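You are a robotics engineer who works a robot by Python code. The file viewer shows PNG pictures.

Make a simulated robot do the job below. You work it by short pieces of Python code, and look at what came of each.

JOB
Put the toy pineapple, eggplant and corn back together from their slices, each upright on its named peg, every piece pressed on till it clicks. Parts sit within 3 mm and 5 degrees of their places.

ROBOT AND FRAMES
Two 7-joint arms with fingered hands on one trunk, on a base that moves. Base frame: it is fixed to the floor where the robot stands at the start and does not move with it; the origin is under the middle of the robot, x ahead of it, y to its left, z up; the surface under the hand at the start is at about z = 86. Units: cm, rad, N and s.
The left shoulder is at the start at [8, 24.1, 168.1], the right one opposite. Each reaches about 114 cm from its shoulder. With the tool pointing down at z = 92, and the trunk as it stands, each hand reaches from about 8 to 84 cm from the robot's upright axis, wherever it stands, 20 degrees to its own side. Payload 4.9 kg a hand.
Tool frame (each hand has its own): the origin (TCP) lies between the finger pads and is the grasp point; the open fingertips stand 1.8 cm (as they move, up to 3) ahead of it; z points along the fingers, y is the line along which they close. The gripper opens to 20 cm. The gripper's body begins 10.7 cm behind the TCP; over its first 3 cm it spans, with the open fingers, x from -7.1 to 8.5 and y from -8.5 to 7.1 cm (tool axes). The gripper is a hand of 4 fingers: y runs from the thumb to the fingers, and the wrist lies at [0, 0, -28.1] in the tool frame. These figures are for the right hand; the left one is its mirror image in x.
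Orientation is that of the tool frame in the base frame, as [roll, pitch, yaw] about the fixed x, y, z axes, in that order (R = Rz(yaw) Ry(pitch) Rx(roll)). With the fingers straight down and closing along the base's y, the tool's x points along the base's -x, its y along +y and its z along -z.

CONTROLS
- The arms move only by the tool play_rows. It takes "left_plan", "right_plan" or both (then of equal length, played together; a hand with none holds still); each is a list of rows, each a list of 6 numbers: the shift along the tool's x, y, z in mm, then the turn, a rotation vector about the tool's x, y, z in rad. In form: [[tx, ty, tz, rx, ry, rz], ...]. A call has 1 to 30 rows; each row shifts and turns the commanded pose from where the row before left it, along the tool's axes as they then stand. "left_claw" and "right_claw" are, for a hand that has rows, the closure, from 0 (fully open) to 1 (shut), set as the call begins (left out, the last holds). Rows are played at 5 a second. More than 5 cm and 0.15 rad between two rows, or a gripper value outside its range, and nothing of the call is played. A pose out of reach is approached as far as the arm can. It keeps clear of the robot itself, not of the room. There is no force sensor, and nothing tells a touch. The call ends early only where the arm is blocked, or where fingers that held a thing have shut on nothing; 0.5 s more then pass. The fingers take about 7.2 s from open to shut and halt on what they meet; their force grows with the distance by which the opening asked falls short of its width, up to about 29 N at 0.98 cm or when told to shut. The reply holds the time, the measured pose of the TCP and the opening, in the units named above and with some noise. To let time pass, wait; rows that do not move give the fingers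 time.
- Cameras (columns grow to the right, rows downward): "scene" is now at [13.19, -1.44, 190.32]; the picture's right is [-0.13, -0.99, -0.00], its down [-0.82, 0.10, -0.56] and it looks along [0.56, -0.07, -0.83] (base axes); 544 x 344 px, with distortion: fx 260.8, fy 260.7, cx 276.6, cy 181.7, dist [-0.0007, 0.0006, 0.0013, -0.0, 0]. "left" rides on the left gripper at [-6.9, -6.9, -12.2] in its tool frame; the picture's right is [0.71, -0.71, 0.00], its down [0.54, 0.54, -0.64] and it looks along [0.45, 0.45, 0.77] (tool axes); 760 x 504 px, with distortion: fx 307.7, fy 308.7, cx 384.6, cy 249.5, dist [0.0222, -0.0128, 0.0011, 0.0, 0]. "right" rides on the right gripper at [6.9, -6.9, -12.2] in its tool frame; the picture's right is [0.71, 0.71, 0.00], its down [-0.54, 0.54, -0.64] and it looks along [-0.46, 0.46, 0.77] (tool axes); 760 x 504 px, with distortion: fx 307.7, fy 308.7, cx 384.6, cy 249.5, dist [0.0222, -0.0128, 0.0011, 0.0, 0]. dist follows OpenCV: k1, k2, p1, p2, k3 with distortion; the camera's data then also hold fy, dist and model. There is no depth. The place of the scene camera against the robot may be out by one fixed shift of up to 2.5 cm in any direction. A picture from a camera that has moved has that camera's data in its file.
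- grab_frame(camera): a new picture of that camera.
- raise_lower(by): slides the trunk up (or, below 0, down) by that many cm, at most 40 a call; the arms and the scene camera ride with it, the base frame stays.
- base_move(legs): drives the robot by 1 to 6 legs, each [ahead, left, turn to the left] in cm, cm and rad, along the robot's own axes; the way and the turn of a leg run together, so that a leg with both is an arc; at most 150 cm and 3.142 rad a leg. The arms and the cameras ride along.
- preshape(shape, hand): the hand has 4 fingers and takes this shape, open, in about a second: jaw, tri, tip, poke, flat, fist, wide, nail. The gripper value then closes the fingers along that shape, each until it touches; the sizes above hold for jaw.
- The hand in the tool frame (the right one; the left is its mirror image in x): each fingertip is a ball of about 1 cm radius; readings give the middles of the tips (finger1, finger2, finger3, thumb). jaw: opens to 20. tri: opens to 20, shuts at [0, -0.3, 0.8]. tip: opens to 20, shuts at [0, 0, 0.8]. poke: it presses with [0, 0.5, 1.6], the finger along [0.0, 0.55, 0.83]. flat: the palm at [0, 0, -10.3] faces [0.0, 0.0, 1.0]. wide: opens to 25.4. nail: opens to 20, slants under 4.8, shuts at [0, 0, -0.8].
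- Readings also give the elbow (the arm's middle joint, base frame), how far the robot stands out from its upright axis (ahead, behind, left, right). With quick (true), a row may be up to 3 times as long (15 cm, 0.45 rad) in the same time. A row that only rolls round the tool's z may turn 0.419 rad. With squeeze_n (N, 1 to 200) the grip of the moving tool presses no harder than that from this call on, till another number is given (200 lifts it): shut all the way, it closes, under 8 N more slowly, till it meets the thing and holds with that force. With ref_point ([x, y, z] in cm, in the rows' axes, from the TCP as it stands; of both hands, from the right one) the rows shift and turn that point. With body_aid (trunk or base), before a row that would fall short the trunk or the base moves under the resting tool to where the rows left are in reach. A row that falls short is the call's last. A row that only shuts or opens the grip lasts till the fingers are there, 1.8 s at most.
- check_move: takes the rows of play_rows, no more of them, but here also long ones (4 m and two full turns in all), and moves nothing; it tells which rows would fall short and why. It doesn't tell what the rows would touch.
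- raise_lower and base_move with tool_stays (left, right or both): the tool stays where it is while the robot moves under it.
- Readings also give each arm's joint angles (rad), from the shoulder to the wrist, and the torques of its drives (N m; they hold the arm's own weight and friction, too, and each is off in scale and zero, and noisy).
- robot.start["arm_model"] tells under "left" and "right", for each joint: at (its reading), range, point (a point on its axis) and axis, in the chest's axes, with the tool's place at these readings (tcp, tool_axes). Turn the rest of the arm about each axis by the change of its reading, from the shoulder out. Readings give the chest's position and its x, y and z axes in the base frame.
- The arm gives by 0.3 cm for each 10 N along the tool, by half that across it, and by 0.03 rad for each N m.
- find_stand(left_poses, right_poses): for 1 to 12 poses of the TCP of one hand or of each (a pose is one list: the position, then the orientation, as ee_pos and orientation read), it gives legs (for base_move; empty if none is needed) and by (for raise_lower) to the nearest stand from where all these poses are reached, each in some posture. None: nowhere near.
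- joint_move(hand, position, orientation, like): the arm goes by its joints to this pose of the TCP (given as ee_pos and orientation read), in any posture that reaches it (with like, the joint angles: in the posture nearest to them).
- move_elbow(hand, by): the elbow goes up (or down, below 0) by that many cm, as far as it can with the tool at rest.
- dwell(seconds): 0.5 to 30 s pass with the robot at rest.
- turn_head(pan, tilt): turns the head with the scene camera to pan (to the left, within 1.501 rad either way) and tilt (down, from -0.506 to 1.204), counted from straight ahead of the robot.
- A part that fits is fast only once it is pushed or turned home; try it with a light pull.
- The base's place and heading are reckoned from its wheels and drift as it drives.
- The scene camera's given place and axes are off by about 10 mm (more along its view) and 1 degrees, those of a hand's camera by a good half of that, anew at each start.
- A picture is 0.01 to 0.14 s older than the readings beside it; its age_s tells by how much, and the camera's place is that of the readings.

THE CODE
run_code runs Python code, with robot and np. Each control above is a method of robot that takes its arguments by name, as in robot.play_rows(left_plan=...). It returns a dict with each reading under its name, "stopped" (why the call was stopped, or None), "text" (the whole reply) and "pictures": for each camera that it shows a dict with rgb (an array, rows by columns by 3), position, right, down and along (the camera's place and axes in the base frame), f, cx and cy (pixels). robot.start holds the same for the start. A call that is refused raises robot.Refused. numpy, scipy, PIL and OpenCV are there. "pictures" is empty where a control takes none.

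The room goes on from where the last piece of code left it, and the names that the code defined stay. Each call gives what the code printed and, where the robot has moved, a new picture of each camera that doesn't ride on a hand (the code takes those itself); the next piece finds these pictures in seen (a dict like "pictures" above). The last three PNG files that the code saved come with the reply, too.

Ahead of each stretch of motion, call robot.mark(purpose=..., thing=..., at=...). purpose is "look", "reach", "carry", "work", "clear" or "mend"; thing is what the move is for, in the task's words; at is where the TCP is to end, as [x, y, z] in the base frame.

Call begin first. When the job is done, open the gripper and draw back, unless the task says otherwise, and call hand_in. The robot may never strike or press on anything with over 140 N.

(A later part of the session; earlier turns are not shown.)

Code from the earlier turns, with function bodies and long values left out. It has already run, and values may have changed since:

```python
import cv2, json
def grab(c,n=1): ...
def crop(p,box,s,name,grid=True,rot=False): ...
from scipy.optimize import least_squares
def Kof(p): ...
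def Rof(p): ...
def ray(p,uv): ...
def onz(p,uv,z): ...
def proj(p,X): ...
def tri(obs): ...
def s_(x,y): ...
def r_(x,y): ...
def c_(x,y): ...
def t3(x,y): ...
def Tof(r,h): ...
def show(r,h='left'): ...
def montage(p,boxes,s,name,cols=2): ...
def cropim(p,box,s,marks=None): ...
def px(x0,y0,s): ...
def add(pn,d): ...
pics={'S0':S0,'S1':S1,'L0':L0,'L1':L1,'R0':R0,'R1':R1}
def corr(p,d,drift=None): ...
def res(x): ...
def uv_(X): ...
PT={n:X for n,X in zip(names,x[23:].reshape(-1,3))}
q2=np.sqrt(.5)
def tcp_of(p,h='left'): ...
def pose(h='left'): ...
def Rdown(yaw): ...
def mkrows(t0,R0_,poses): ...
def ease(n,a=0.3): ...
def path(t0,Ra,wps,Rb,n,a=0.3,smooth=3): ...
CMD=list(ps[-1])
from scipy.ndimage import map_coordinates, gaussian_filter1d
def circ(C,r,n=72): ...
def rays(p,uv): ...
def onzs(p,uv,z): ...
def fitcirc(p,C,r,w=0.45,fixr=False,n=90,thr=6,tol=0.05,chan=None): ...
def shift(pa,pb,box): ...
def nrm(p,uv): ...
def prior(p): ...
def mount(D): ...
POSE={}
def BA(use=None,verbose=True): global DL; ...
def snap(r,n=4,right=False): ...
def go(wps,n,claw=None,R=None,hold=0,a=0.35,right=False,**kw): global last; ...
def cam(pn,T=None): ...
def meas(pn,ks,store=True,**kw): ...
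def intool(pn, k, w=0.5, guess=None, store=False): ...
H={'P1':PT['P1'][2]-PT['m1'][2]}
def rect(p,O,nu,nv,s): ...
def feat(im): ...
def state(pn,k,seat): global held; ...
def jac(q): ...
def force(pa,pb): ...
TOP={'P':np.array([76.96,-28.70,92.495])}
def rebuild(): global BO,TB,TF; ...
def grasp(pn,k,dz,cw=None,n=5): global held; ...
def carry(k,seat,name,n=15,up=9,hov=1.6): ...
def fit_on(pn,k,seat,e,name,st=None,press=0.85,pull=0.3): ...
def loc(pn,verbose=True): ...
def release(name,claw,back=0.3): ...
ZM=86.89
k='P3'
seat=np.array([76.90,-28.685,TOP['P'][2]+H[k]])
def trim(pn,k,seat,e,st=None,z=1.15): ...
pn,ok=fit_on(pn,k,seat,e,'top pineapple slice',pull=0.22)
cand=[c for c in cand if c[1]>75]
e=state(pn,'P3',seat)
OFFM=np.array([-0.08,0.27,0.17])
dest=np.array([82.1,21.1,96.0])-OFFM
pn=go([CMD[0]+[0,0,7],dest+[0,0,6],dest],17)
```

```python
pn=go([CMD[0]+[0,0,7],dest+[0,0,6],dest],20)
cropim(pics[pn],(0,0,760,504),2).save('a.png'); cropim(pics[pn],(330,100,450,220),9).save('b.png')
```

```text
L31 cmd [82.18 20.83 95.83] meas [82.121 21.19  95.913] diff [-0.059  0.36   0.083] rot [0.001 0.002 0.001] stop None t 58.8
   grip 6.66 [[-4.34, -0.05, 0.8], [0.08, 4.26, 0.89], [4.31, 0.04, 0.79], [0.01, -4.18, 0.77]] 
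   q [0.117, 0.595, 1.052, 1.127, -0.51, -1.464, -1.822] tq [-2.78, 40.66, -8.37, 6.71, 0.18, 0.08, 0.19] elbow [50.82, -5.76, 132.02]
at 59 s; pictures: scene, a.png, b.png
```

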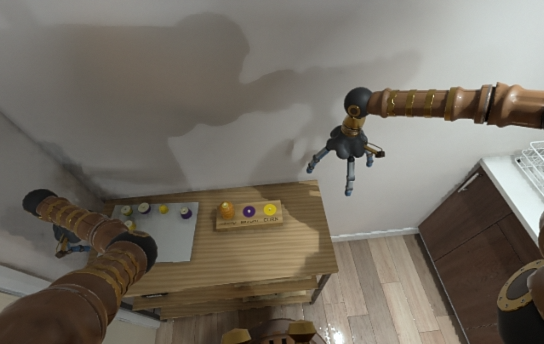

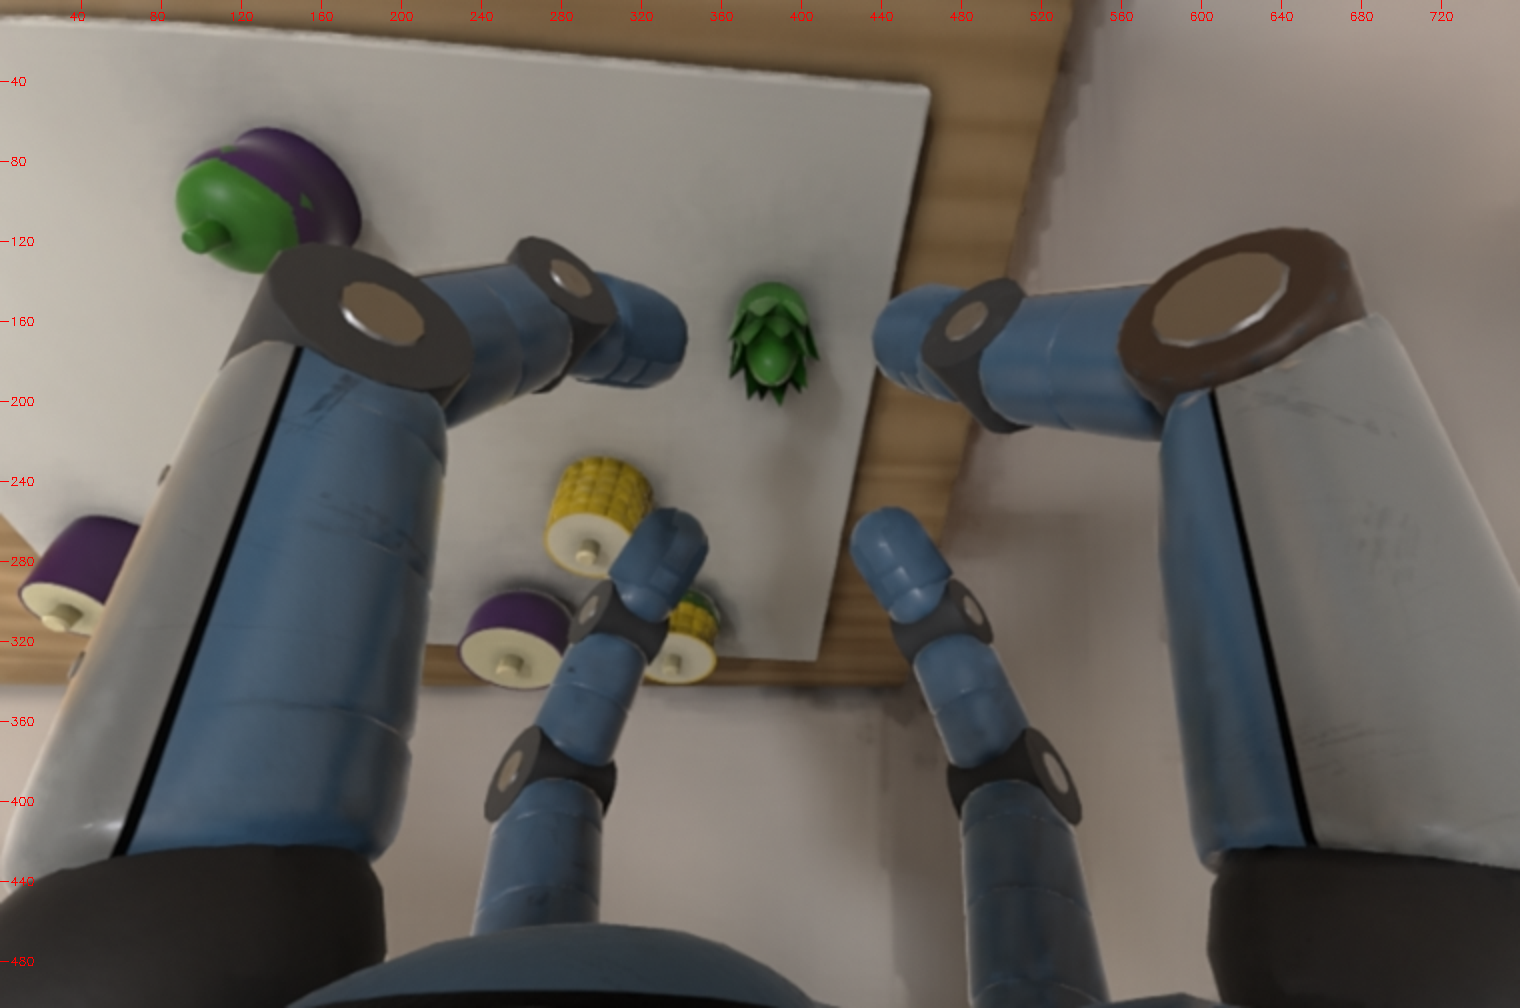

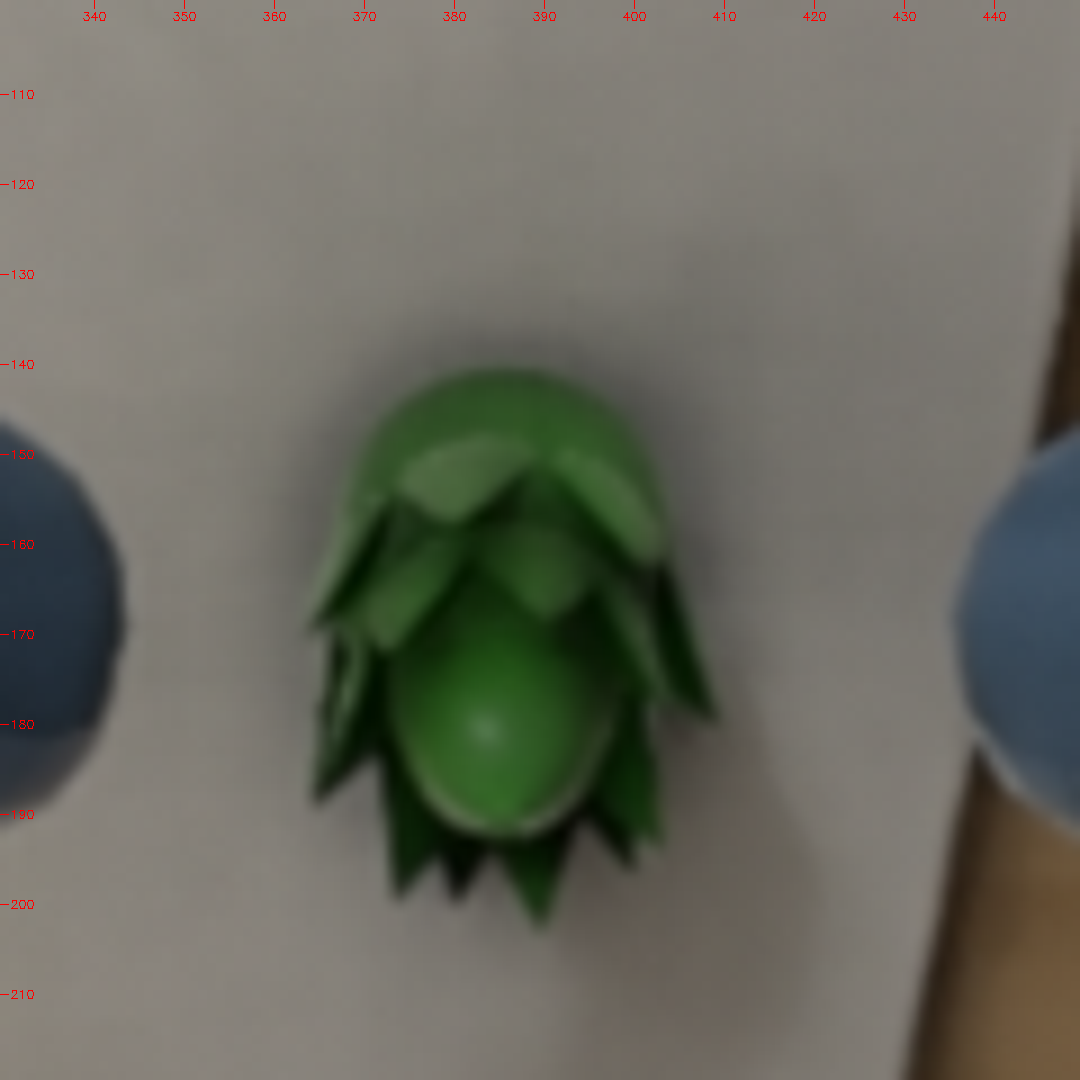

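```python
def fitarc(p,C,r,half=70,w=0.5,fixr=False,chan=None,n=41,mid=None):
    C=np.array(C,float); lab=cv2.cvtColor(p['rgb'].astype(np.float32)/255,cv2.COLOR_RGB2Lab)
    for ww in (w,0.2,0.15):
        a0=np.arctan2(*(p['position']-C)[1::-1]) if mid is None else mid; a=a0+np.radians(np.linspace(-half,half,n)); rr=np.linspace(r-ww,r+ww,41)
        X=np.stack([C[0]+np.outer(np.cos(a),rr),C[1]+np.outer(np.sin(a),rr),np.full((n,41),C[2])],-1); uv=proj(p,X.reshape(-1,3))
        v=np.stack([map_coordinates(lab[...,k],[uv[:,1],uv[:,0]],order=3,mode='nearest') for k in range(3)],-1).reshape(n,41,3)
        g=gaussian_filter1d(v,0.03/(rr[1]-rr[0]),axis=1,order=1)
        g=np.linalg.norm(g[...,1:],axis=2) if chan is None else g@np.array(chan,float)
        rj=rr[g.argmax(1)]; Q=np.c_[C[0]+rj*np.cos(a),C[1]+rj*np.sin(a)]
        z=least_squares(lambda z:np.linalg.norm(Q-z[:2],axis=1)-(r if fixr else z[2]),np.r_[C[:2],r],loss='cauchy',f_scale=0.02); C[:2]=z.x[:2]; r=r if fixr else z.x[2]
    return C,r,proj(p,np.c_[Q,np.full(n,C[2])]),np.median(np.abs(z.fun))
def foot(pn,C,r,**kw):
    C,r,uv,sd=fitarc(cam(pn),np.r_[C[:2],ZM if len(C)==2 else C[2]],r,**kw); pics[pn].setdefault('marks',[]).append((uv,(255,0,0)))
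    t,R=POSE.get(pn) or prior(pics[pn]); print(pn,'foot',C,'r',round(r,3),'sd',round(sd,3),'tool',(C-t)@R); return C,r
meas(pn,['C2','E1'],store=False)
C,r_=foot(pn,[82.1,21.1],1.3)
for q in ['L2','L22','L31','L1']: foot(q,[74.3,7.6],1.8,half=60)
foot('L1',C[:2],1.3,half=60)
t,R=prior(pics[pn])
pa=go([CMD[0]+np.r_[(C-t)[:2],-1.0],CMD[0]+np.r_[C[:2],ZM+2.1]-t],6,claw=0.78)
C,r_=foot(pa,C[:2],r_,half=55)
montage(None,[(pics[pn],(310,100,470,320)),(pics[pa],(310,130,470,350))],5,'a.png')
```

```text
L31 C2 [87.921 11.965 90.1  ] d [0.053 0.009 0.   ] 1.624 65 0.014
L31 E1 [93.892  5.067 90.07 ] d [0.026 0.024 0.   ] 2.341 75 0.018
L31 foot [82.117 20.963 86.89 ] r 1.262 sd 0.007 tool [-0.106  0.214  9.023]
L2 foot [74.443  7.809 86.89 ] r 1.85 sd 0.008 tool [ 6.538 -9.952 25.796]
L22 foot [74.377  7.733 86.89 ] r 1.805 sd 0.009 tool [-7.71   3.303  9.03 ]
L31 foot [74.46   7.723 86.89 ] r 1.832 sd 0.01 tool [-13.372   7.827   9.022]
L1 foot [74.336  7.872 86.89 ] r 1.773 sd 0.015 tool [12.346 32.871 26.47 ]
L1 foot [81.992 21.191 86.89 ] r 1.244 sd 0.024 tool [ 8.231 47.673 26.507]
L32 cmd [82.175 20.604 88.907] meas [82.129 20.753 89.105] diff [-0.046  0.149  0.198] rot [0.001 0.003 0.001] stop None t 60.5
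   grip 4.38 [[-2.91, -0.07, 0.75], [0.0, 2.99, 0.73], [3.04, -0.06, 0.71], [0.04, -2.99, 0.79]] 
   q [0.211, 0.616, 1.04, 0.885, -0.546, -1.274, -1.78] tq [-3.7, 41.1, -6.39, 6.37, 0.26, -0.06, 0.08] elbow [51.67, -3.33, 132.59]
L32 foot [82.135 20.921 86.89 ] r 1.217 sd 0.009 tool [ 0.094 -0.137  2.215]
at 60 s; pictures: scene, a.png
```

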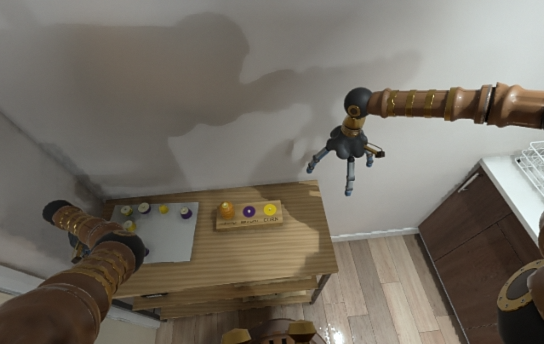

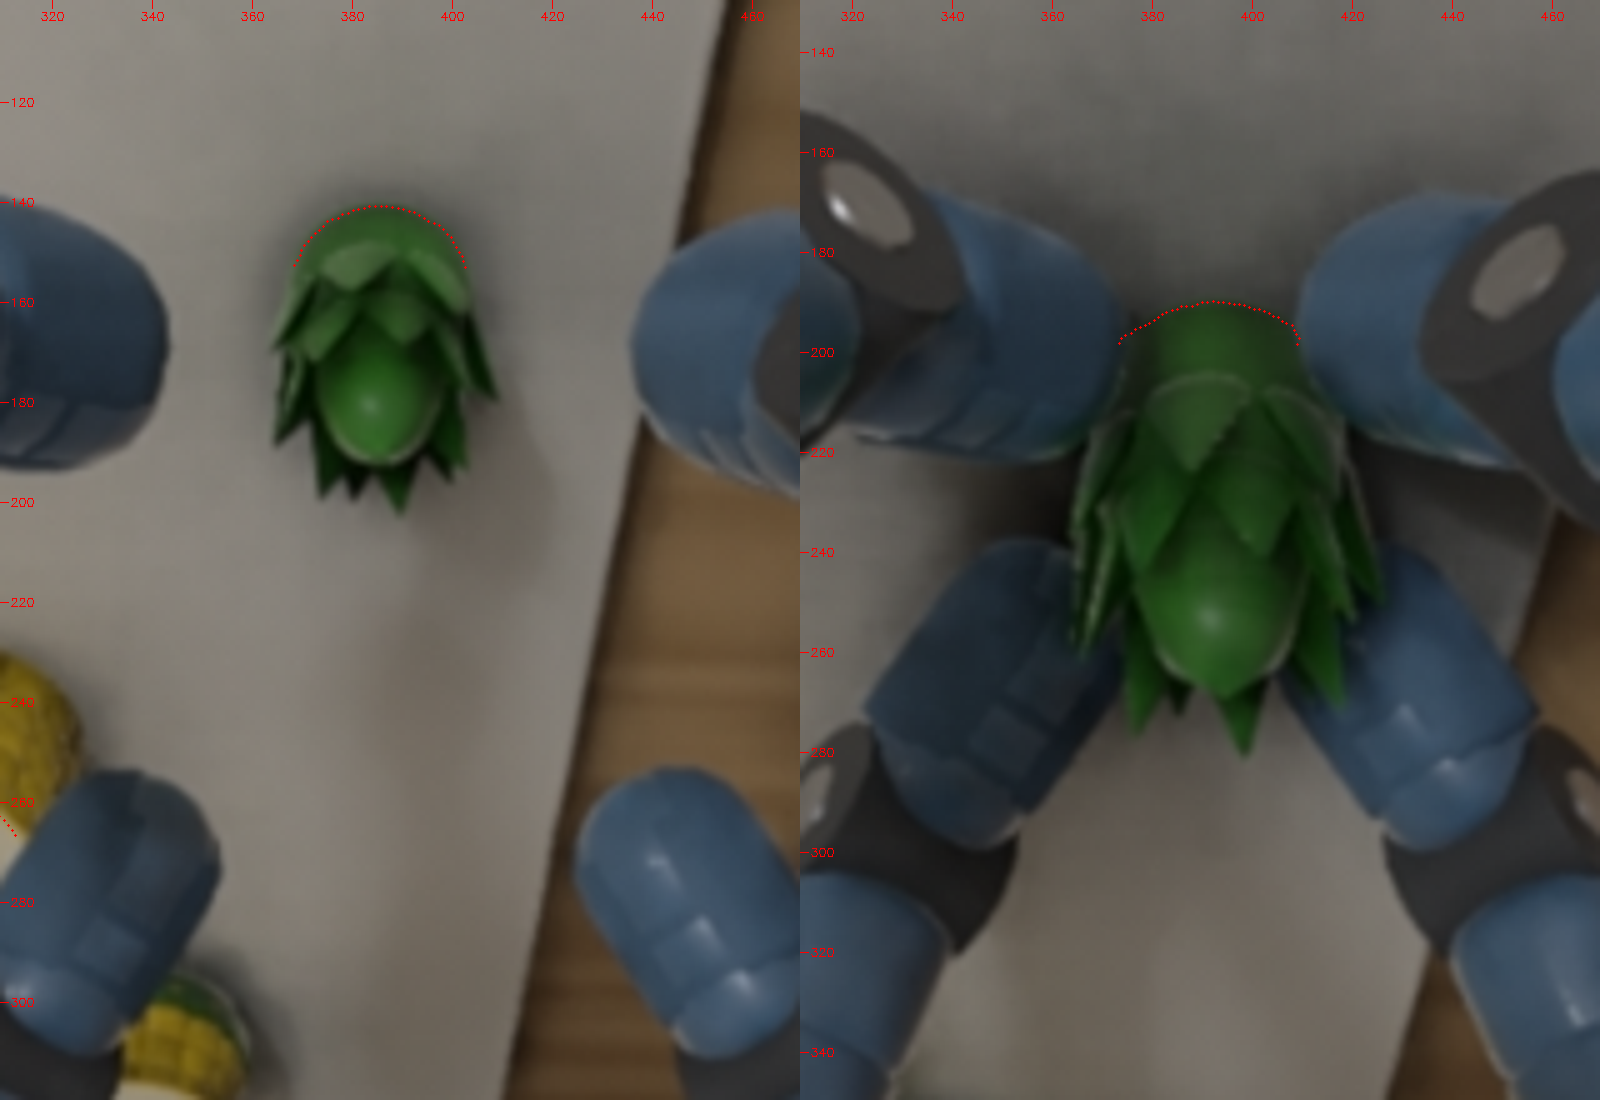

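```python
pb=go([],0,claw=1.0,hold=1)
montage(None,[(pics[pa],(340,160,440,300)),(pics[pb],(340,160,440,300))],8,'a.png')
```

```text
L33 cmd [82.175 20.604 88.907] meas [82.122 20.763 89.112] diff [-0.053  0.159  0.205] rot [0.002 0.002 0.001] stop None t 62.1
   grip 2.21 [[-1.99, -0.13, 0.76], [-0.07, 2.07, 0.71], [1.87, 0.13, 0.79], [0.01, -1.87, 0.64]] 
   q [0.211, 0.616, 1.04, 0.887, -0.545, -1.274, -1.782] tq [-3.02, 41.4, -6.06, 6.42, 0.3, -0.09, 0.13] elbow [51.67, -3.33, 132.59]
at 62 s; pictures: scene, a.png
```

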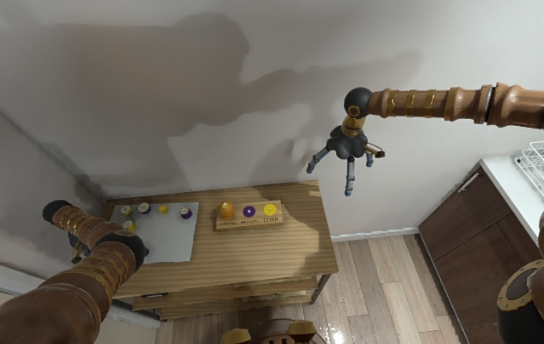

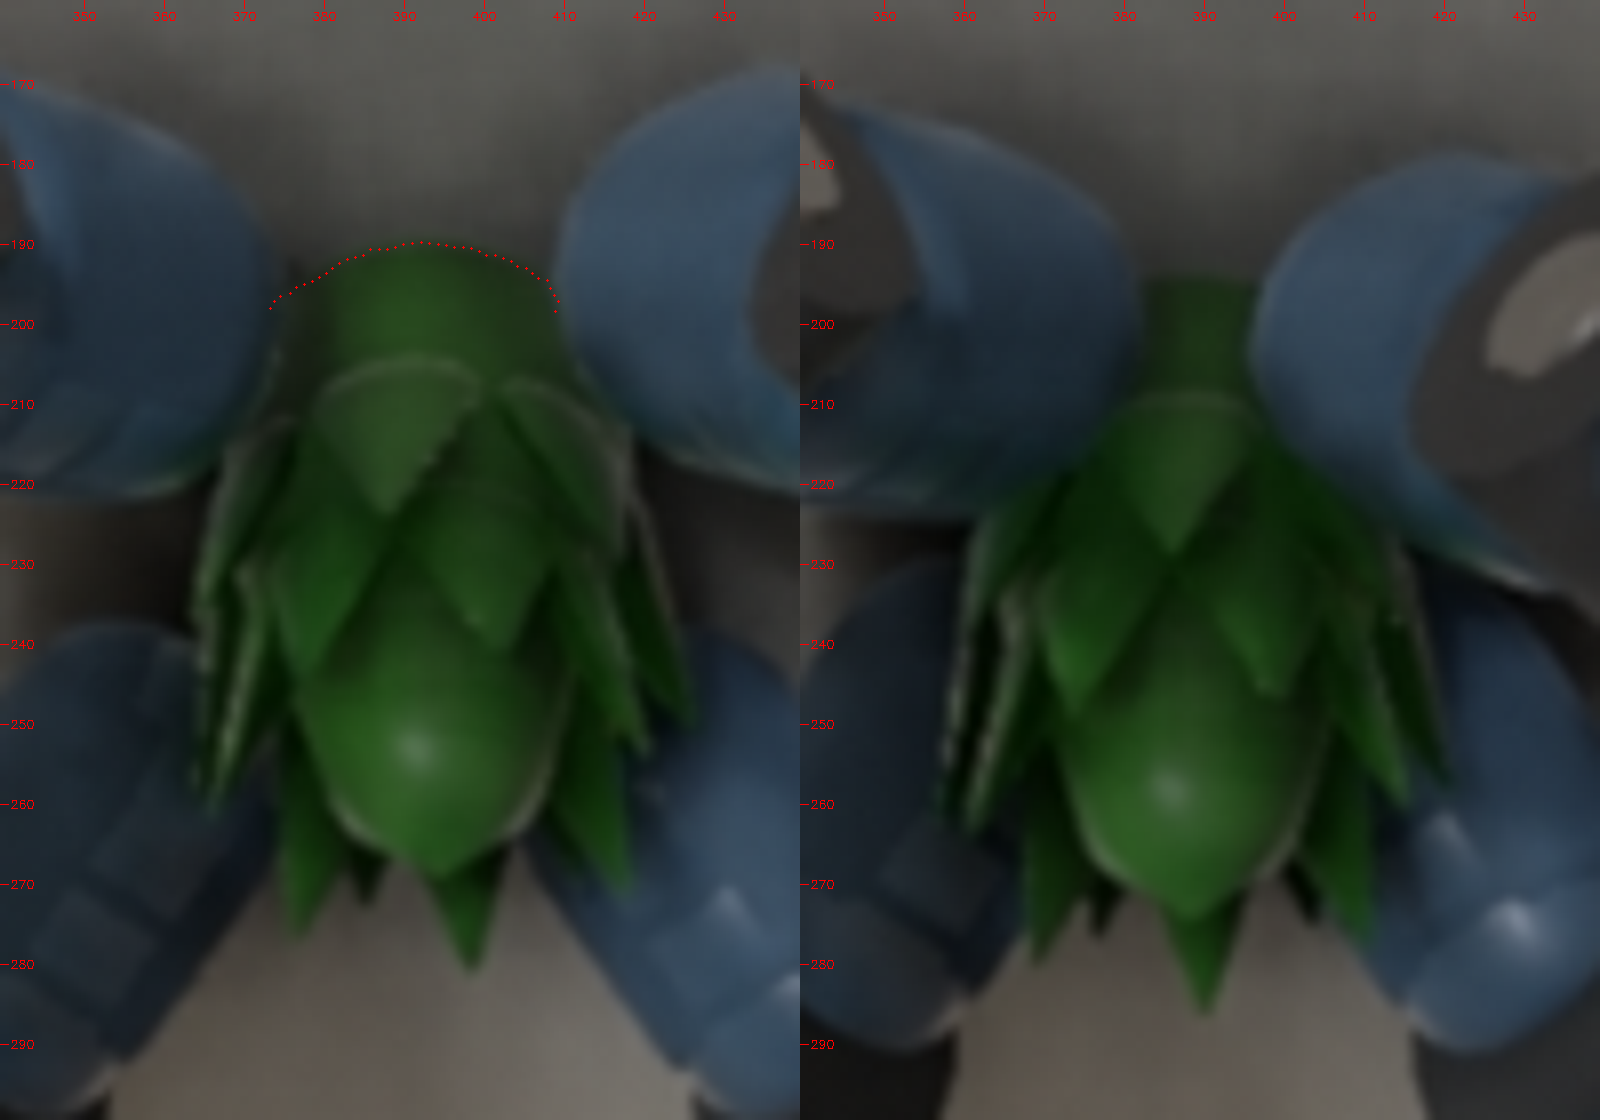

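```python
held=np.array([-0.02,0.12,2.07]); REF=dict(pn=pb,held=held.copy(),box=(368,232,408,276),dist=13.3)
def tipc(pn):
    f=np.array(pics[pn]['r']['left_fingertips']); return np.array([(f[0,0]+f[2,0])/2,(f[1,1]+f[3,1])/2])
def state2(pn,k,seat):
    global held
    t,R=loc(pn); b=REF['box']
    g=lambda p:p['rgb'].astype(np.float32)
    m=cv2.matchTemplate(g(pics[pn])[b[1]-15:b[3]+15,b[0]-15:b[2]+15],g(pics[REF['pn']])[b[1]:b[3],b[0]:b[2]],cv2.TM_CCOEFF_NORMED); a,c=np.unravel_index(m[1:-1,1:-1].argmax(),(29,29)); a+=1;c+=1
    sub=lambda l,c,r:0.5*(l-r)/(l-2*c+r)
    dv=a-15+sub(*m[a-1:a+2,c]); du=c-15+sub(*m[a,c-1:c+2]); s=REF['dist']/308
    held=REF['held']+np.array([du*s*q2,-du*s*q2,-dv*s/0.67]); e=t+R@held-seat
    print('   shift px',round(du,2),round(dv,2),'ncc',round(float(m.max()),2),'held',held,'tips',tipc(pn),'\n   >>> err to seat',e); return e
k='cr'; seat=np.array([76.88,-28.675,TOP['P'][2]-0.02]); OFFB=np.array([-0.3,0.15,0.16])
pn=carry(k,seat,'crown onto the pineapple',n=22,up=14)
e=state2(pn,k,seat)
montage(None,[(pics[pn],(330,140,450,300)),(pics['R'+pn[1:]],(520,260,640,420))],7,'a.png')
```

```text
L34 cmd [ 77.137 -28.711 100.908] meas [ 76.942 -28.259 101.051] diff [-0.195  0.452  0.142] rot [0.002 0.002 0.001] stop None t 67.4
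   grip 2.21 [[-1.9, 0.03, 0.8], [-0.04, 1.94, 0.75], [1.87, 0.09, 0.81], [0.01, -1.87, 0.64]] 
   q [-0.963, 0.461, 1.164, 1.492, -0.422, -1.674, -1.004] tq [-3.14, 30.28, -6.51, 7.47, 0.34, -0.19, 0.14] elbow [35.1, -24.45, 128.65]
loc L34 [ 76.739 -28.371 101.003] minus cmd [-0.398  0.34   0.095] dx [-0.203 -0.112 -0.047] [-0.8 -1.3  6.4] n 48 rms px 0.02
   shift px 0.52 -0.29 ncc 0.82 held [-0.004  0.104  2.089] tips [-0.015  0.035] 
   >>> err to seat [-0.093  0.214  1.516]
at 67 s; pictures: scene, a.png
```

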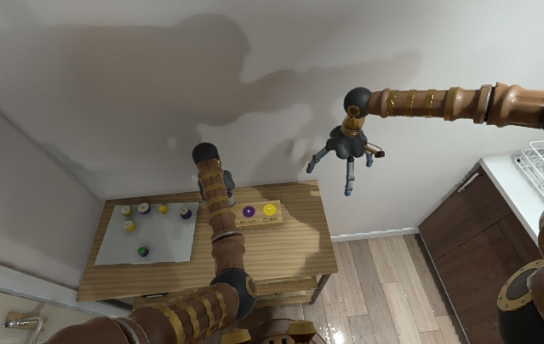

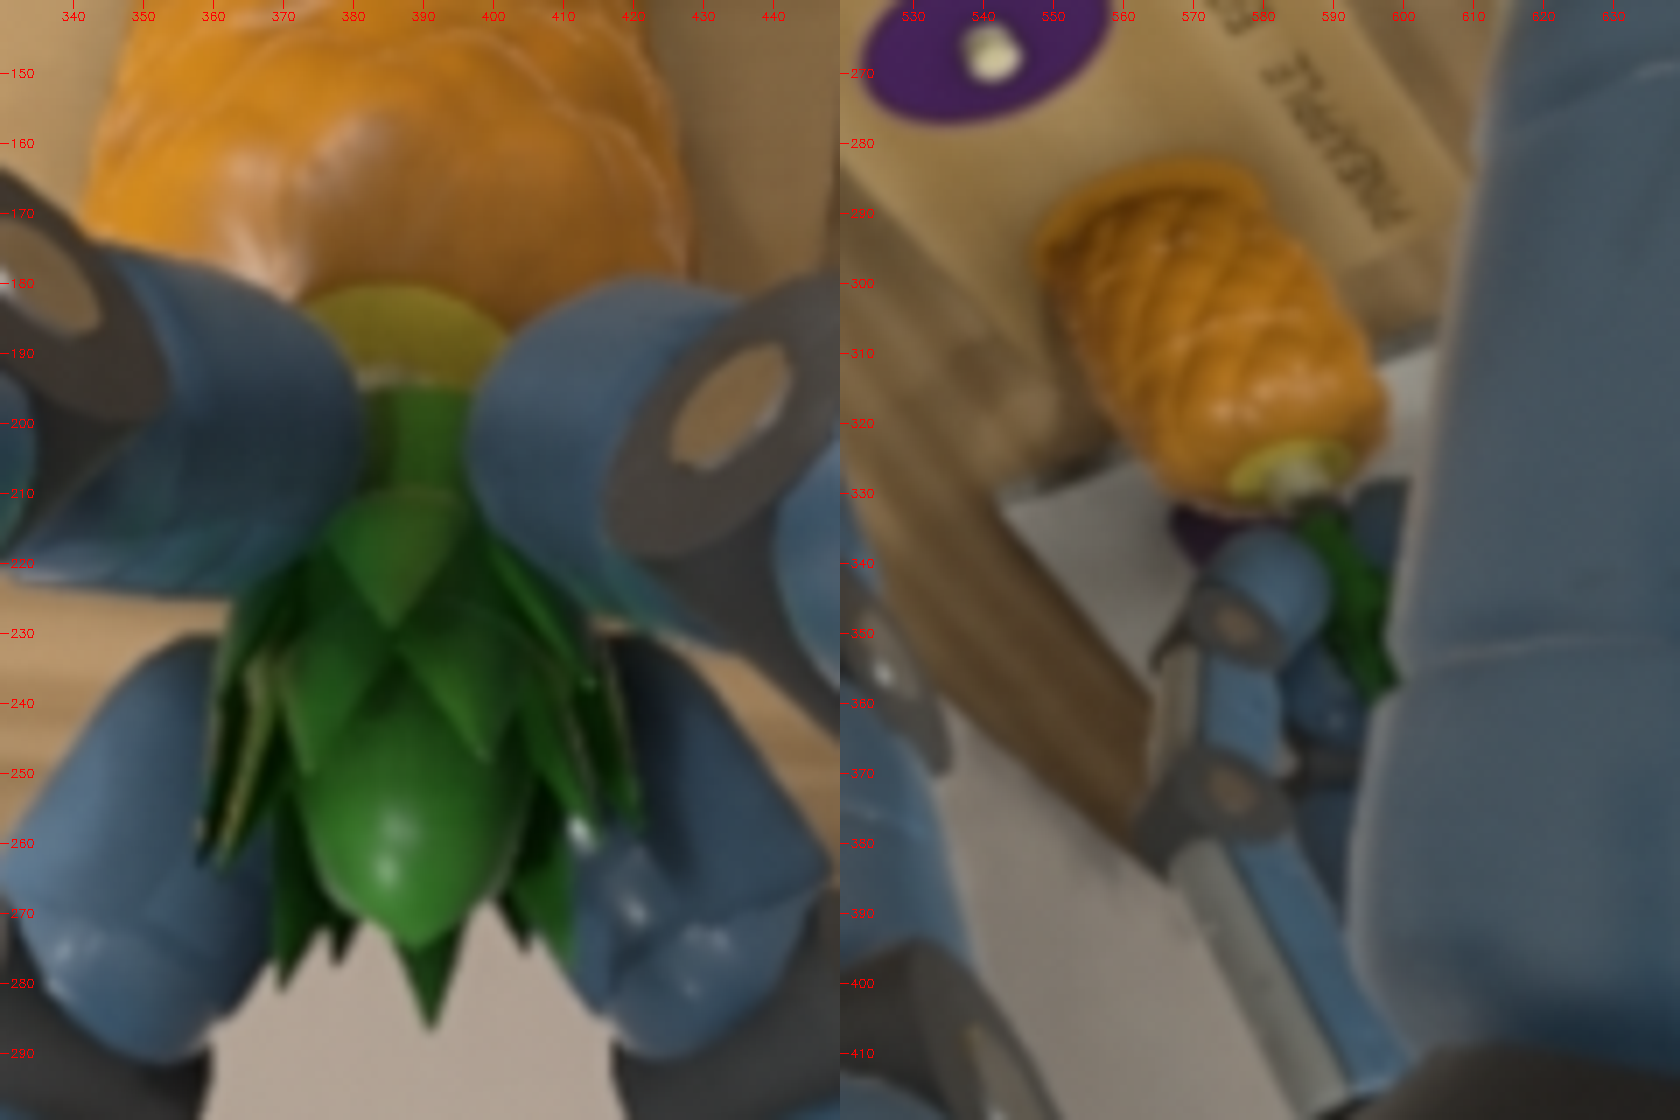

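```python
REF.update(pn=pn,held=np.array([-0.01,0.09,2.08]))
e=state2(pn,k,seat)
pn,e=trim(pn,k,seat,e*[0.85,0.85,1],st=state2)
assert np.hypot(*e[:2])<0.16
pn,ok=fit_on(pn,k,seat,e,'pineapple crown',st=state2,pull=0.27); print(ok)
montage(None,[(pics[pn],(330,140,450,300)),(pics.get('R'+pn[1:]) or grab('right',4),(520,260,640,420))],7,'a.png')
```

```text
loc L34 [ 76.739 -28.371 101.003] minus cmd [-0.398  0.34   0.094] dx [-0.203 -0.112 -0.048] [-0.9 -1.3  6.4] n 48 rms px 0.02
   shift px 0.0 0.01 ncc 1.0 held [-0.01   0.09   2.079] tips [-0.015  0.035] 
   >>> err to seat [-0.105  0.224  1.525]
L35 cmd [ 77.226 -28.901 100.533] meas [ 77.066 -28.607 100.643] diff [-0.16   0.294  0.11 ] rot [0.    0.002 0.001] stop None t 68.2
   grip 2.21 [[-1.9, 0.03, 0.8], [-0.04, 1.94, 0.75], [1.87, 0.09, 0.81], [0.01, -1.87, 0.64]] 
   q [-0.958, 0.466, 1.159, 1.478, -0.426, -1.663, -0.998] tq [-3.44, 30.36, -7.65, 6.7, 0.14, -0.04, 0.18] elbow [35.1, -24.41, 128.78]
loc L35 [ 76.834 -28.548 100.684] minus cmd [-0.392  0.354  0.151] dx [-0.232  0.059  0.041] [ 0.1 -1.3  6.5] n 48 rms px 0.022
   shift px -0.0 0.03 ncc 1.0 held [-0.01   0.09   2.078] tips [-0.015  0.035] 
   >>> err to seat [-0.01   0.046  1.207]
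L36 cmd [ 77.234 -28.938  99.226] meas [ 76.998 -28.703  99.366] diff [-0.236  0.235  0.14 ] rot [0.003 0.001 0.001] stop None t 69.2
   grip 2.21 [[-1.83, 0.01, 0.75], [-0.04, 1.94, 0.75], [1.87, 0.09, 0.81], [0.02, -1.82, 0.72]] 
   q [-0.949, 0.461, 1.157, 1.445, -0.421, -1.635, -0.991] tq [-2.0, 30.83, -7.71, 7.07, 0.26, 0.22, 0.1] elbow [35.12, -24.09, 128.83]
loc L36 [ 76.831 -28.609  99.366] minus cmd [-0.403  0.329  0.14 ] dx [-0.167  0.094 -0.   ] [-2.  -0.8  6.3] n 48 rms px 0.019
   shift px 0.1 0.78 ncc 0.96 held [-0.007  0.087  2.03 ] tips [0.02 0.06] 
   >>> err to seat [-0.012 -0.01  -0.062]
   force on hand (chest axes) [-1.1 -0.3 -0.2]
L37 cmd [ 77.234 -28.938  98.476] meas [ 77.046 -28.557  99.21 ] diff [-0.188  0.381  0.734] rot [ 0.003 -0.     0.002] stop None t 70.0
   grip 2.24 [[-1.83, 0.01, 0.75], [-0.04, 1.94, 0.75], [1.83, 0.07, 0.63], [-0.02, -1.92, 0.71]] 
   q [-0.944, 0.461, 1.154, 1.436, -0.419, -1.627, -0.99] tq [-3.01, 25.25, -5.32, 3.83, 0.66, 1.1, 0.17] elbow [35.63, -24.45, 128.88]
loc L37 [ 76.846 -28.621  99.213] minus cmd [-0.388  0.316  0.737] dx [-0.2   -0.065  0.004] [-1.2 -0.   6.1] n 48 rms px 0.023
   shift px 0.41 1.39 ncc 0.94 held [0.003 0.077 1.99 ] tips [0.   0.01] 
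   >>> err to seat [ 0.008 -0.009 -0.176]
   force on hand (chest axes) [-4.2 -0.4 12.6]
deflection 0.5865825844495589
L38 cmd [ 77.234 -28.938  99.382] meas [ 77.145 -28.649  99.311] diff [-0.089  0.289 -0.071] rot [0.001 0.004 0.001] stop None t 70.9
   grip 2.23 [[-1.83, 0.01, 0.75], [-0.04, 1.94, 0.75], [1.83, 0.07, 0.63], [-0.02, -1.92, 0.71]] 
   q [-0.956, 0.468, 1.173, 1.445, -0.429, -1.63, -1.0] tq [-3.08, 33.62, -8.07, 9.06, 0.24, 0.13, 0.21] elbow [35.32, -24.82, 128.89]
loc L38 [ 76.818 -28.603  99.285] minus cmd [-0.416  0.334 -0.097] dx [-0.328  0.046 -0.026] [-0.4 -2.6  9.3] n 48 rms px 0.02
   shift px 0.46 0.6 ncc 0.93 held [0.004 0.076 2.041] tips [0.   0.01] 
   >>> err to seat [-0.022  0.01  -0.155]
   force on hand (chest axes) [-0.6 -0.1 -5.7]
rise 0.02102156637089081 deflection -0.24814441837091294
True
at 71 s; pictures: scene, a.png
```

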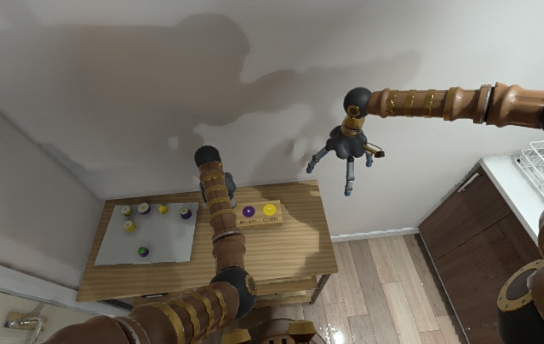

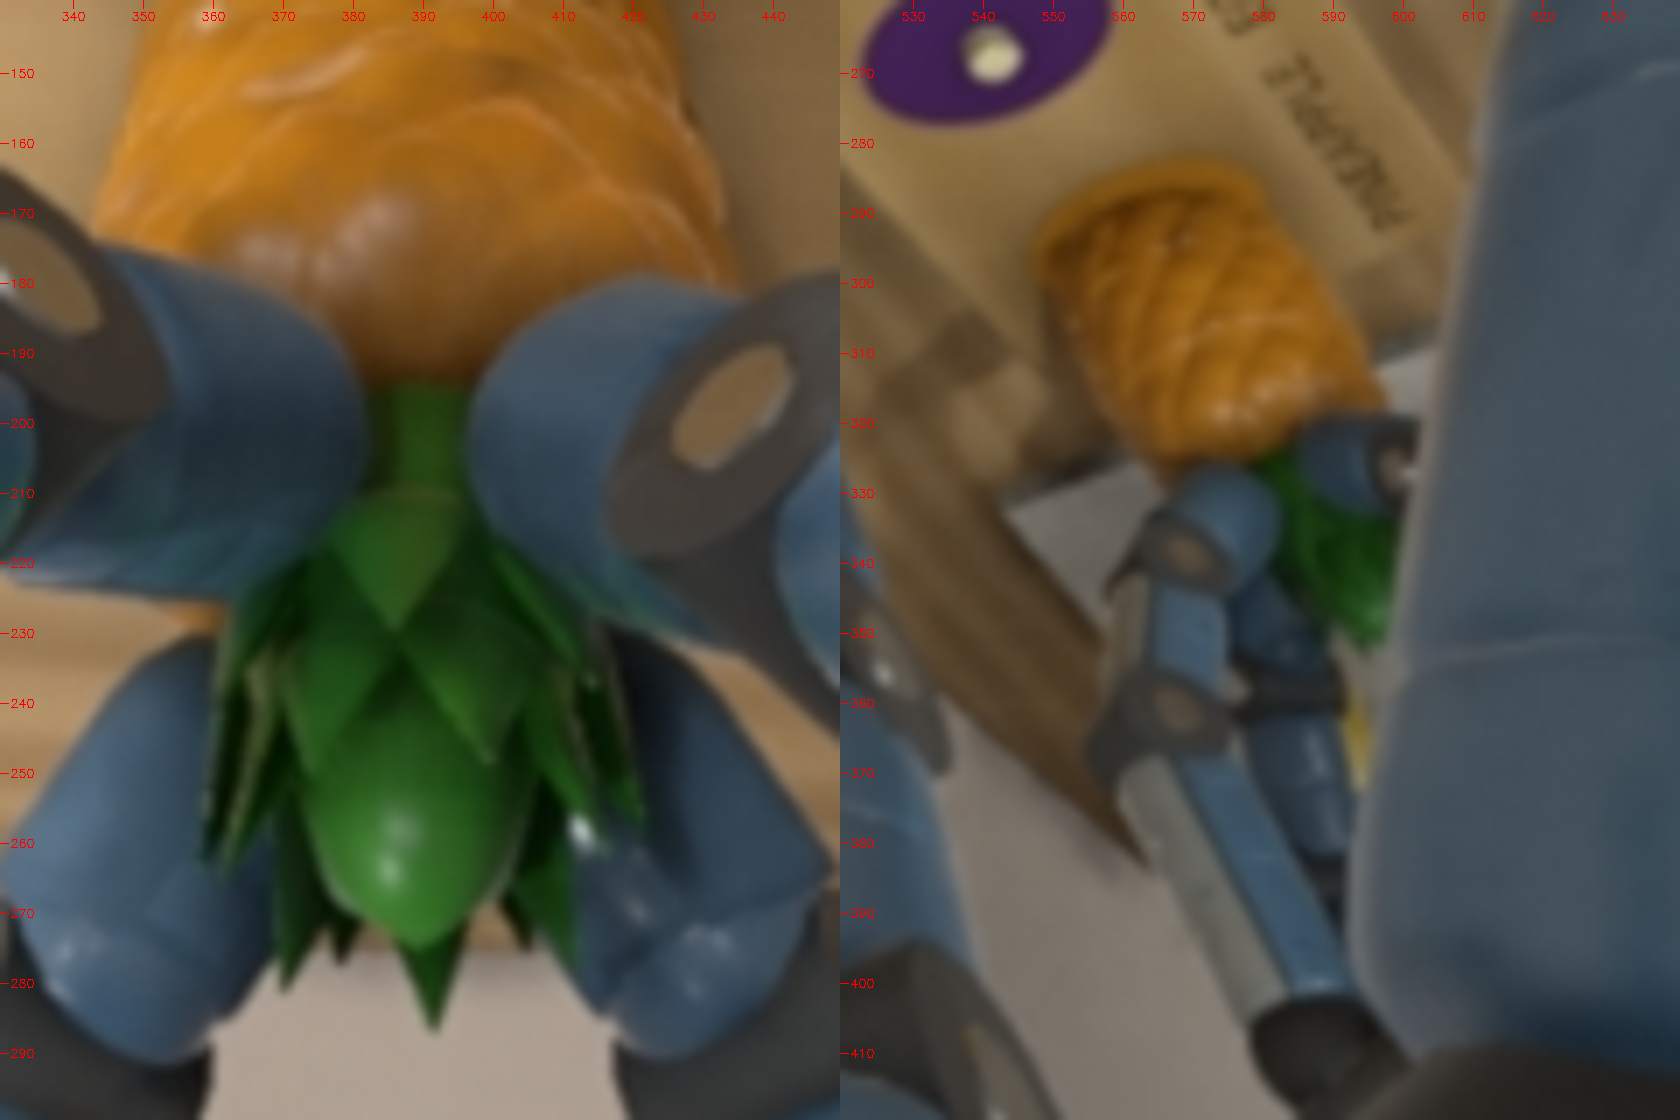

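```python
pn=release('pineapple crown',0.69,back=0.25)
e=state2(pn,k,seat); pcr=pn
k='E1'
robot.mark(purpose='reach',thing='bottom eggplant slice',at=[93.9,5.0,89.9])
dest=np.r_[PT[k][:2],109.0]-OFFM
pn=go([CMD[0]+[0,0,5],CMD[0]+[0,0,10],dest],16)
r=robot.raise_lower(by=-14,tool_stays='right'); last=r; CMD[0]=CMD[0]+[0,0,-14]
print(r['text'])
pn=snap(r,right=True)
c,cw=intool(pn,k)
cropim(pics[pn],(0,0,760,504),2).save('a.png'); montage(None,[(pics[pcr],(310,100,470,300)),(pics['R'+pn[1:]],(480,200,640,400))],5,'b.png')
```

```text
L39 cmd [ 77.234 -28.938  99.132] meas [ 77.264 -28.538  99.246] diff [0.03  0.4   0.114] rot [0.002 0.001 0.001] stop None t 71.9
   grip 4.45 [[-2.93, 0.03, 0.79], [-0.03, 2.97, 0.69], [2.91, 0.07, 0.7], [0.0, -3.09, 0.67]] 
   q [-0.953, 0.469, 1.173, 1.44, -0.429, -1.625, -1.0] tq [-3.46, 30.73, -6.68, 7.28, 0.3, -0.17, 0.16] elbow [35.39, -24.59, 128.87]
loc L39 [ 76.889 -28.584  99.213] minus cmd [-0.345  0.353  0.08 ] dx [-0.374 -0.047 -0.033] [-0.7 -0.9 11.6] n 48 rms px 0.023
   shift px -0.46 0.34 ncc 0.92 held [-0.024  0.104  2.058] tips [-0.01 -0.06] 
   >>> err to seat [ 0.041 -0.009 -0.244]
L40 cmd [ 93.945   4.772 108.83 ] meas [ 93.792   5.121 109.017] diff [-0.154  0.349  0.187] rot [0.001 0.002 0.001] stop None t 76.4
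   grip 6.13 [[-4.13, -0.05, 0.82], [0.04, 4.13, 0.81], [4.02, 0.06, 0.87], [-0.04, -4.05, 0.75]] 
   q [-0.087, 0.77, 0.97, 1.162, -0.611, -1.642, -1.571] tq [-3.0, 47.91, -9.99, 6.91, 0.2, -0.21, 0.15] elbow [56.42, -13.31, 137.58]
clock: 79.0
left_ee_pos: [93.68, 5.11, 94.99]
left_orientation: [-3.139, 0.001, 0.526]
left_grip_width: 6.13
left_shape: jaw
left_fingertips: [[-4.13, -0.05, 0.82], [0.04, 4.13, 0.81], [4.02, 0.06, 0.87], [-0.04, -4.05, 0.75]]
left_joint angles: [-0.094, 0.775, 0.984, 1.164, -0.621, -1.641, -1.576]
left_joint torques: [-2.51, 46.88, -9.6, 6.14, 0.24, 0.1, 0.15]
left_elbow: [56.11, -13.98, 123.72]
right_ee_pos: [66.41, -71.68, 115.44]
right_orientation: [3.14, -0.001, 2.892]
right_grip_width: 20.0
right_shape: jaw
right_fingertips: [[10.94, 0.07, 0.79], [0.0, 10.94, 0.87], [-10.87, 0.0, 0.77], [-0.01, -10.98, 0.81]]
right_joint angles: [0.962, 1.59, -1.817, 1.873, 1.513, -1.328, -0.654]
right_joint torques: [1.1, 29.06, 13.83, 1.49, -0.35, 0.0, -0.2]
right_elbow: [31.86, -92.99, 154.03]
trunk travel left (down, up): [-55.9, 28.1]
robot x, y, heading: [10.44, -27.59, -0.25]
stands out: [80.1, 30.0, 59.3, 67.0]
chest position: [11.12, -27.54, 154.12]
chest axes: [[0.9691, -0.2464, -0.0051], [0.2465, 0.9692, 0.0006], [0.0048, -0.0018, 1.0]]
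head pan, tilt: [-0.126, 0.97]
L41 cmd [93.945  4.772 94.83 ] meas [93.716  5.072 94.994] diff [-0.229  0.3    0.164] rot [0.002 0.001 0.001] stop None t 79.0
   grip 6.13 [[-4.13, -0.05, 0.82], [0.04, 4.13, 0.81], [4.02, 0.06, 0.87], [-0.04, -4.05, 0.75]] 
   q [-0.094, 0.775, 0.984, 1.164, -0.621, -1.641, -1.576] tq [-2.51, 46.88, -9.6, 6.14, 0.24, 0.1, 0.15] elbow [56.11, -13.98, 123.72]
L41 E1 tool [0.08  0.066 4.85 ] world [93.811  5.064 90.145] n 90 sd 0.004 | free [0.074 0.06  4.833] tilt deg [-0.1 -0. ]
at 79 s; pictures: scene, a.png, b.png
```

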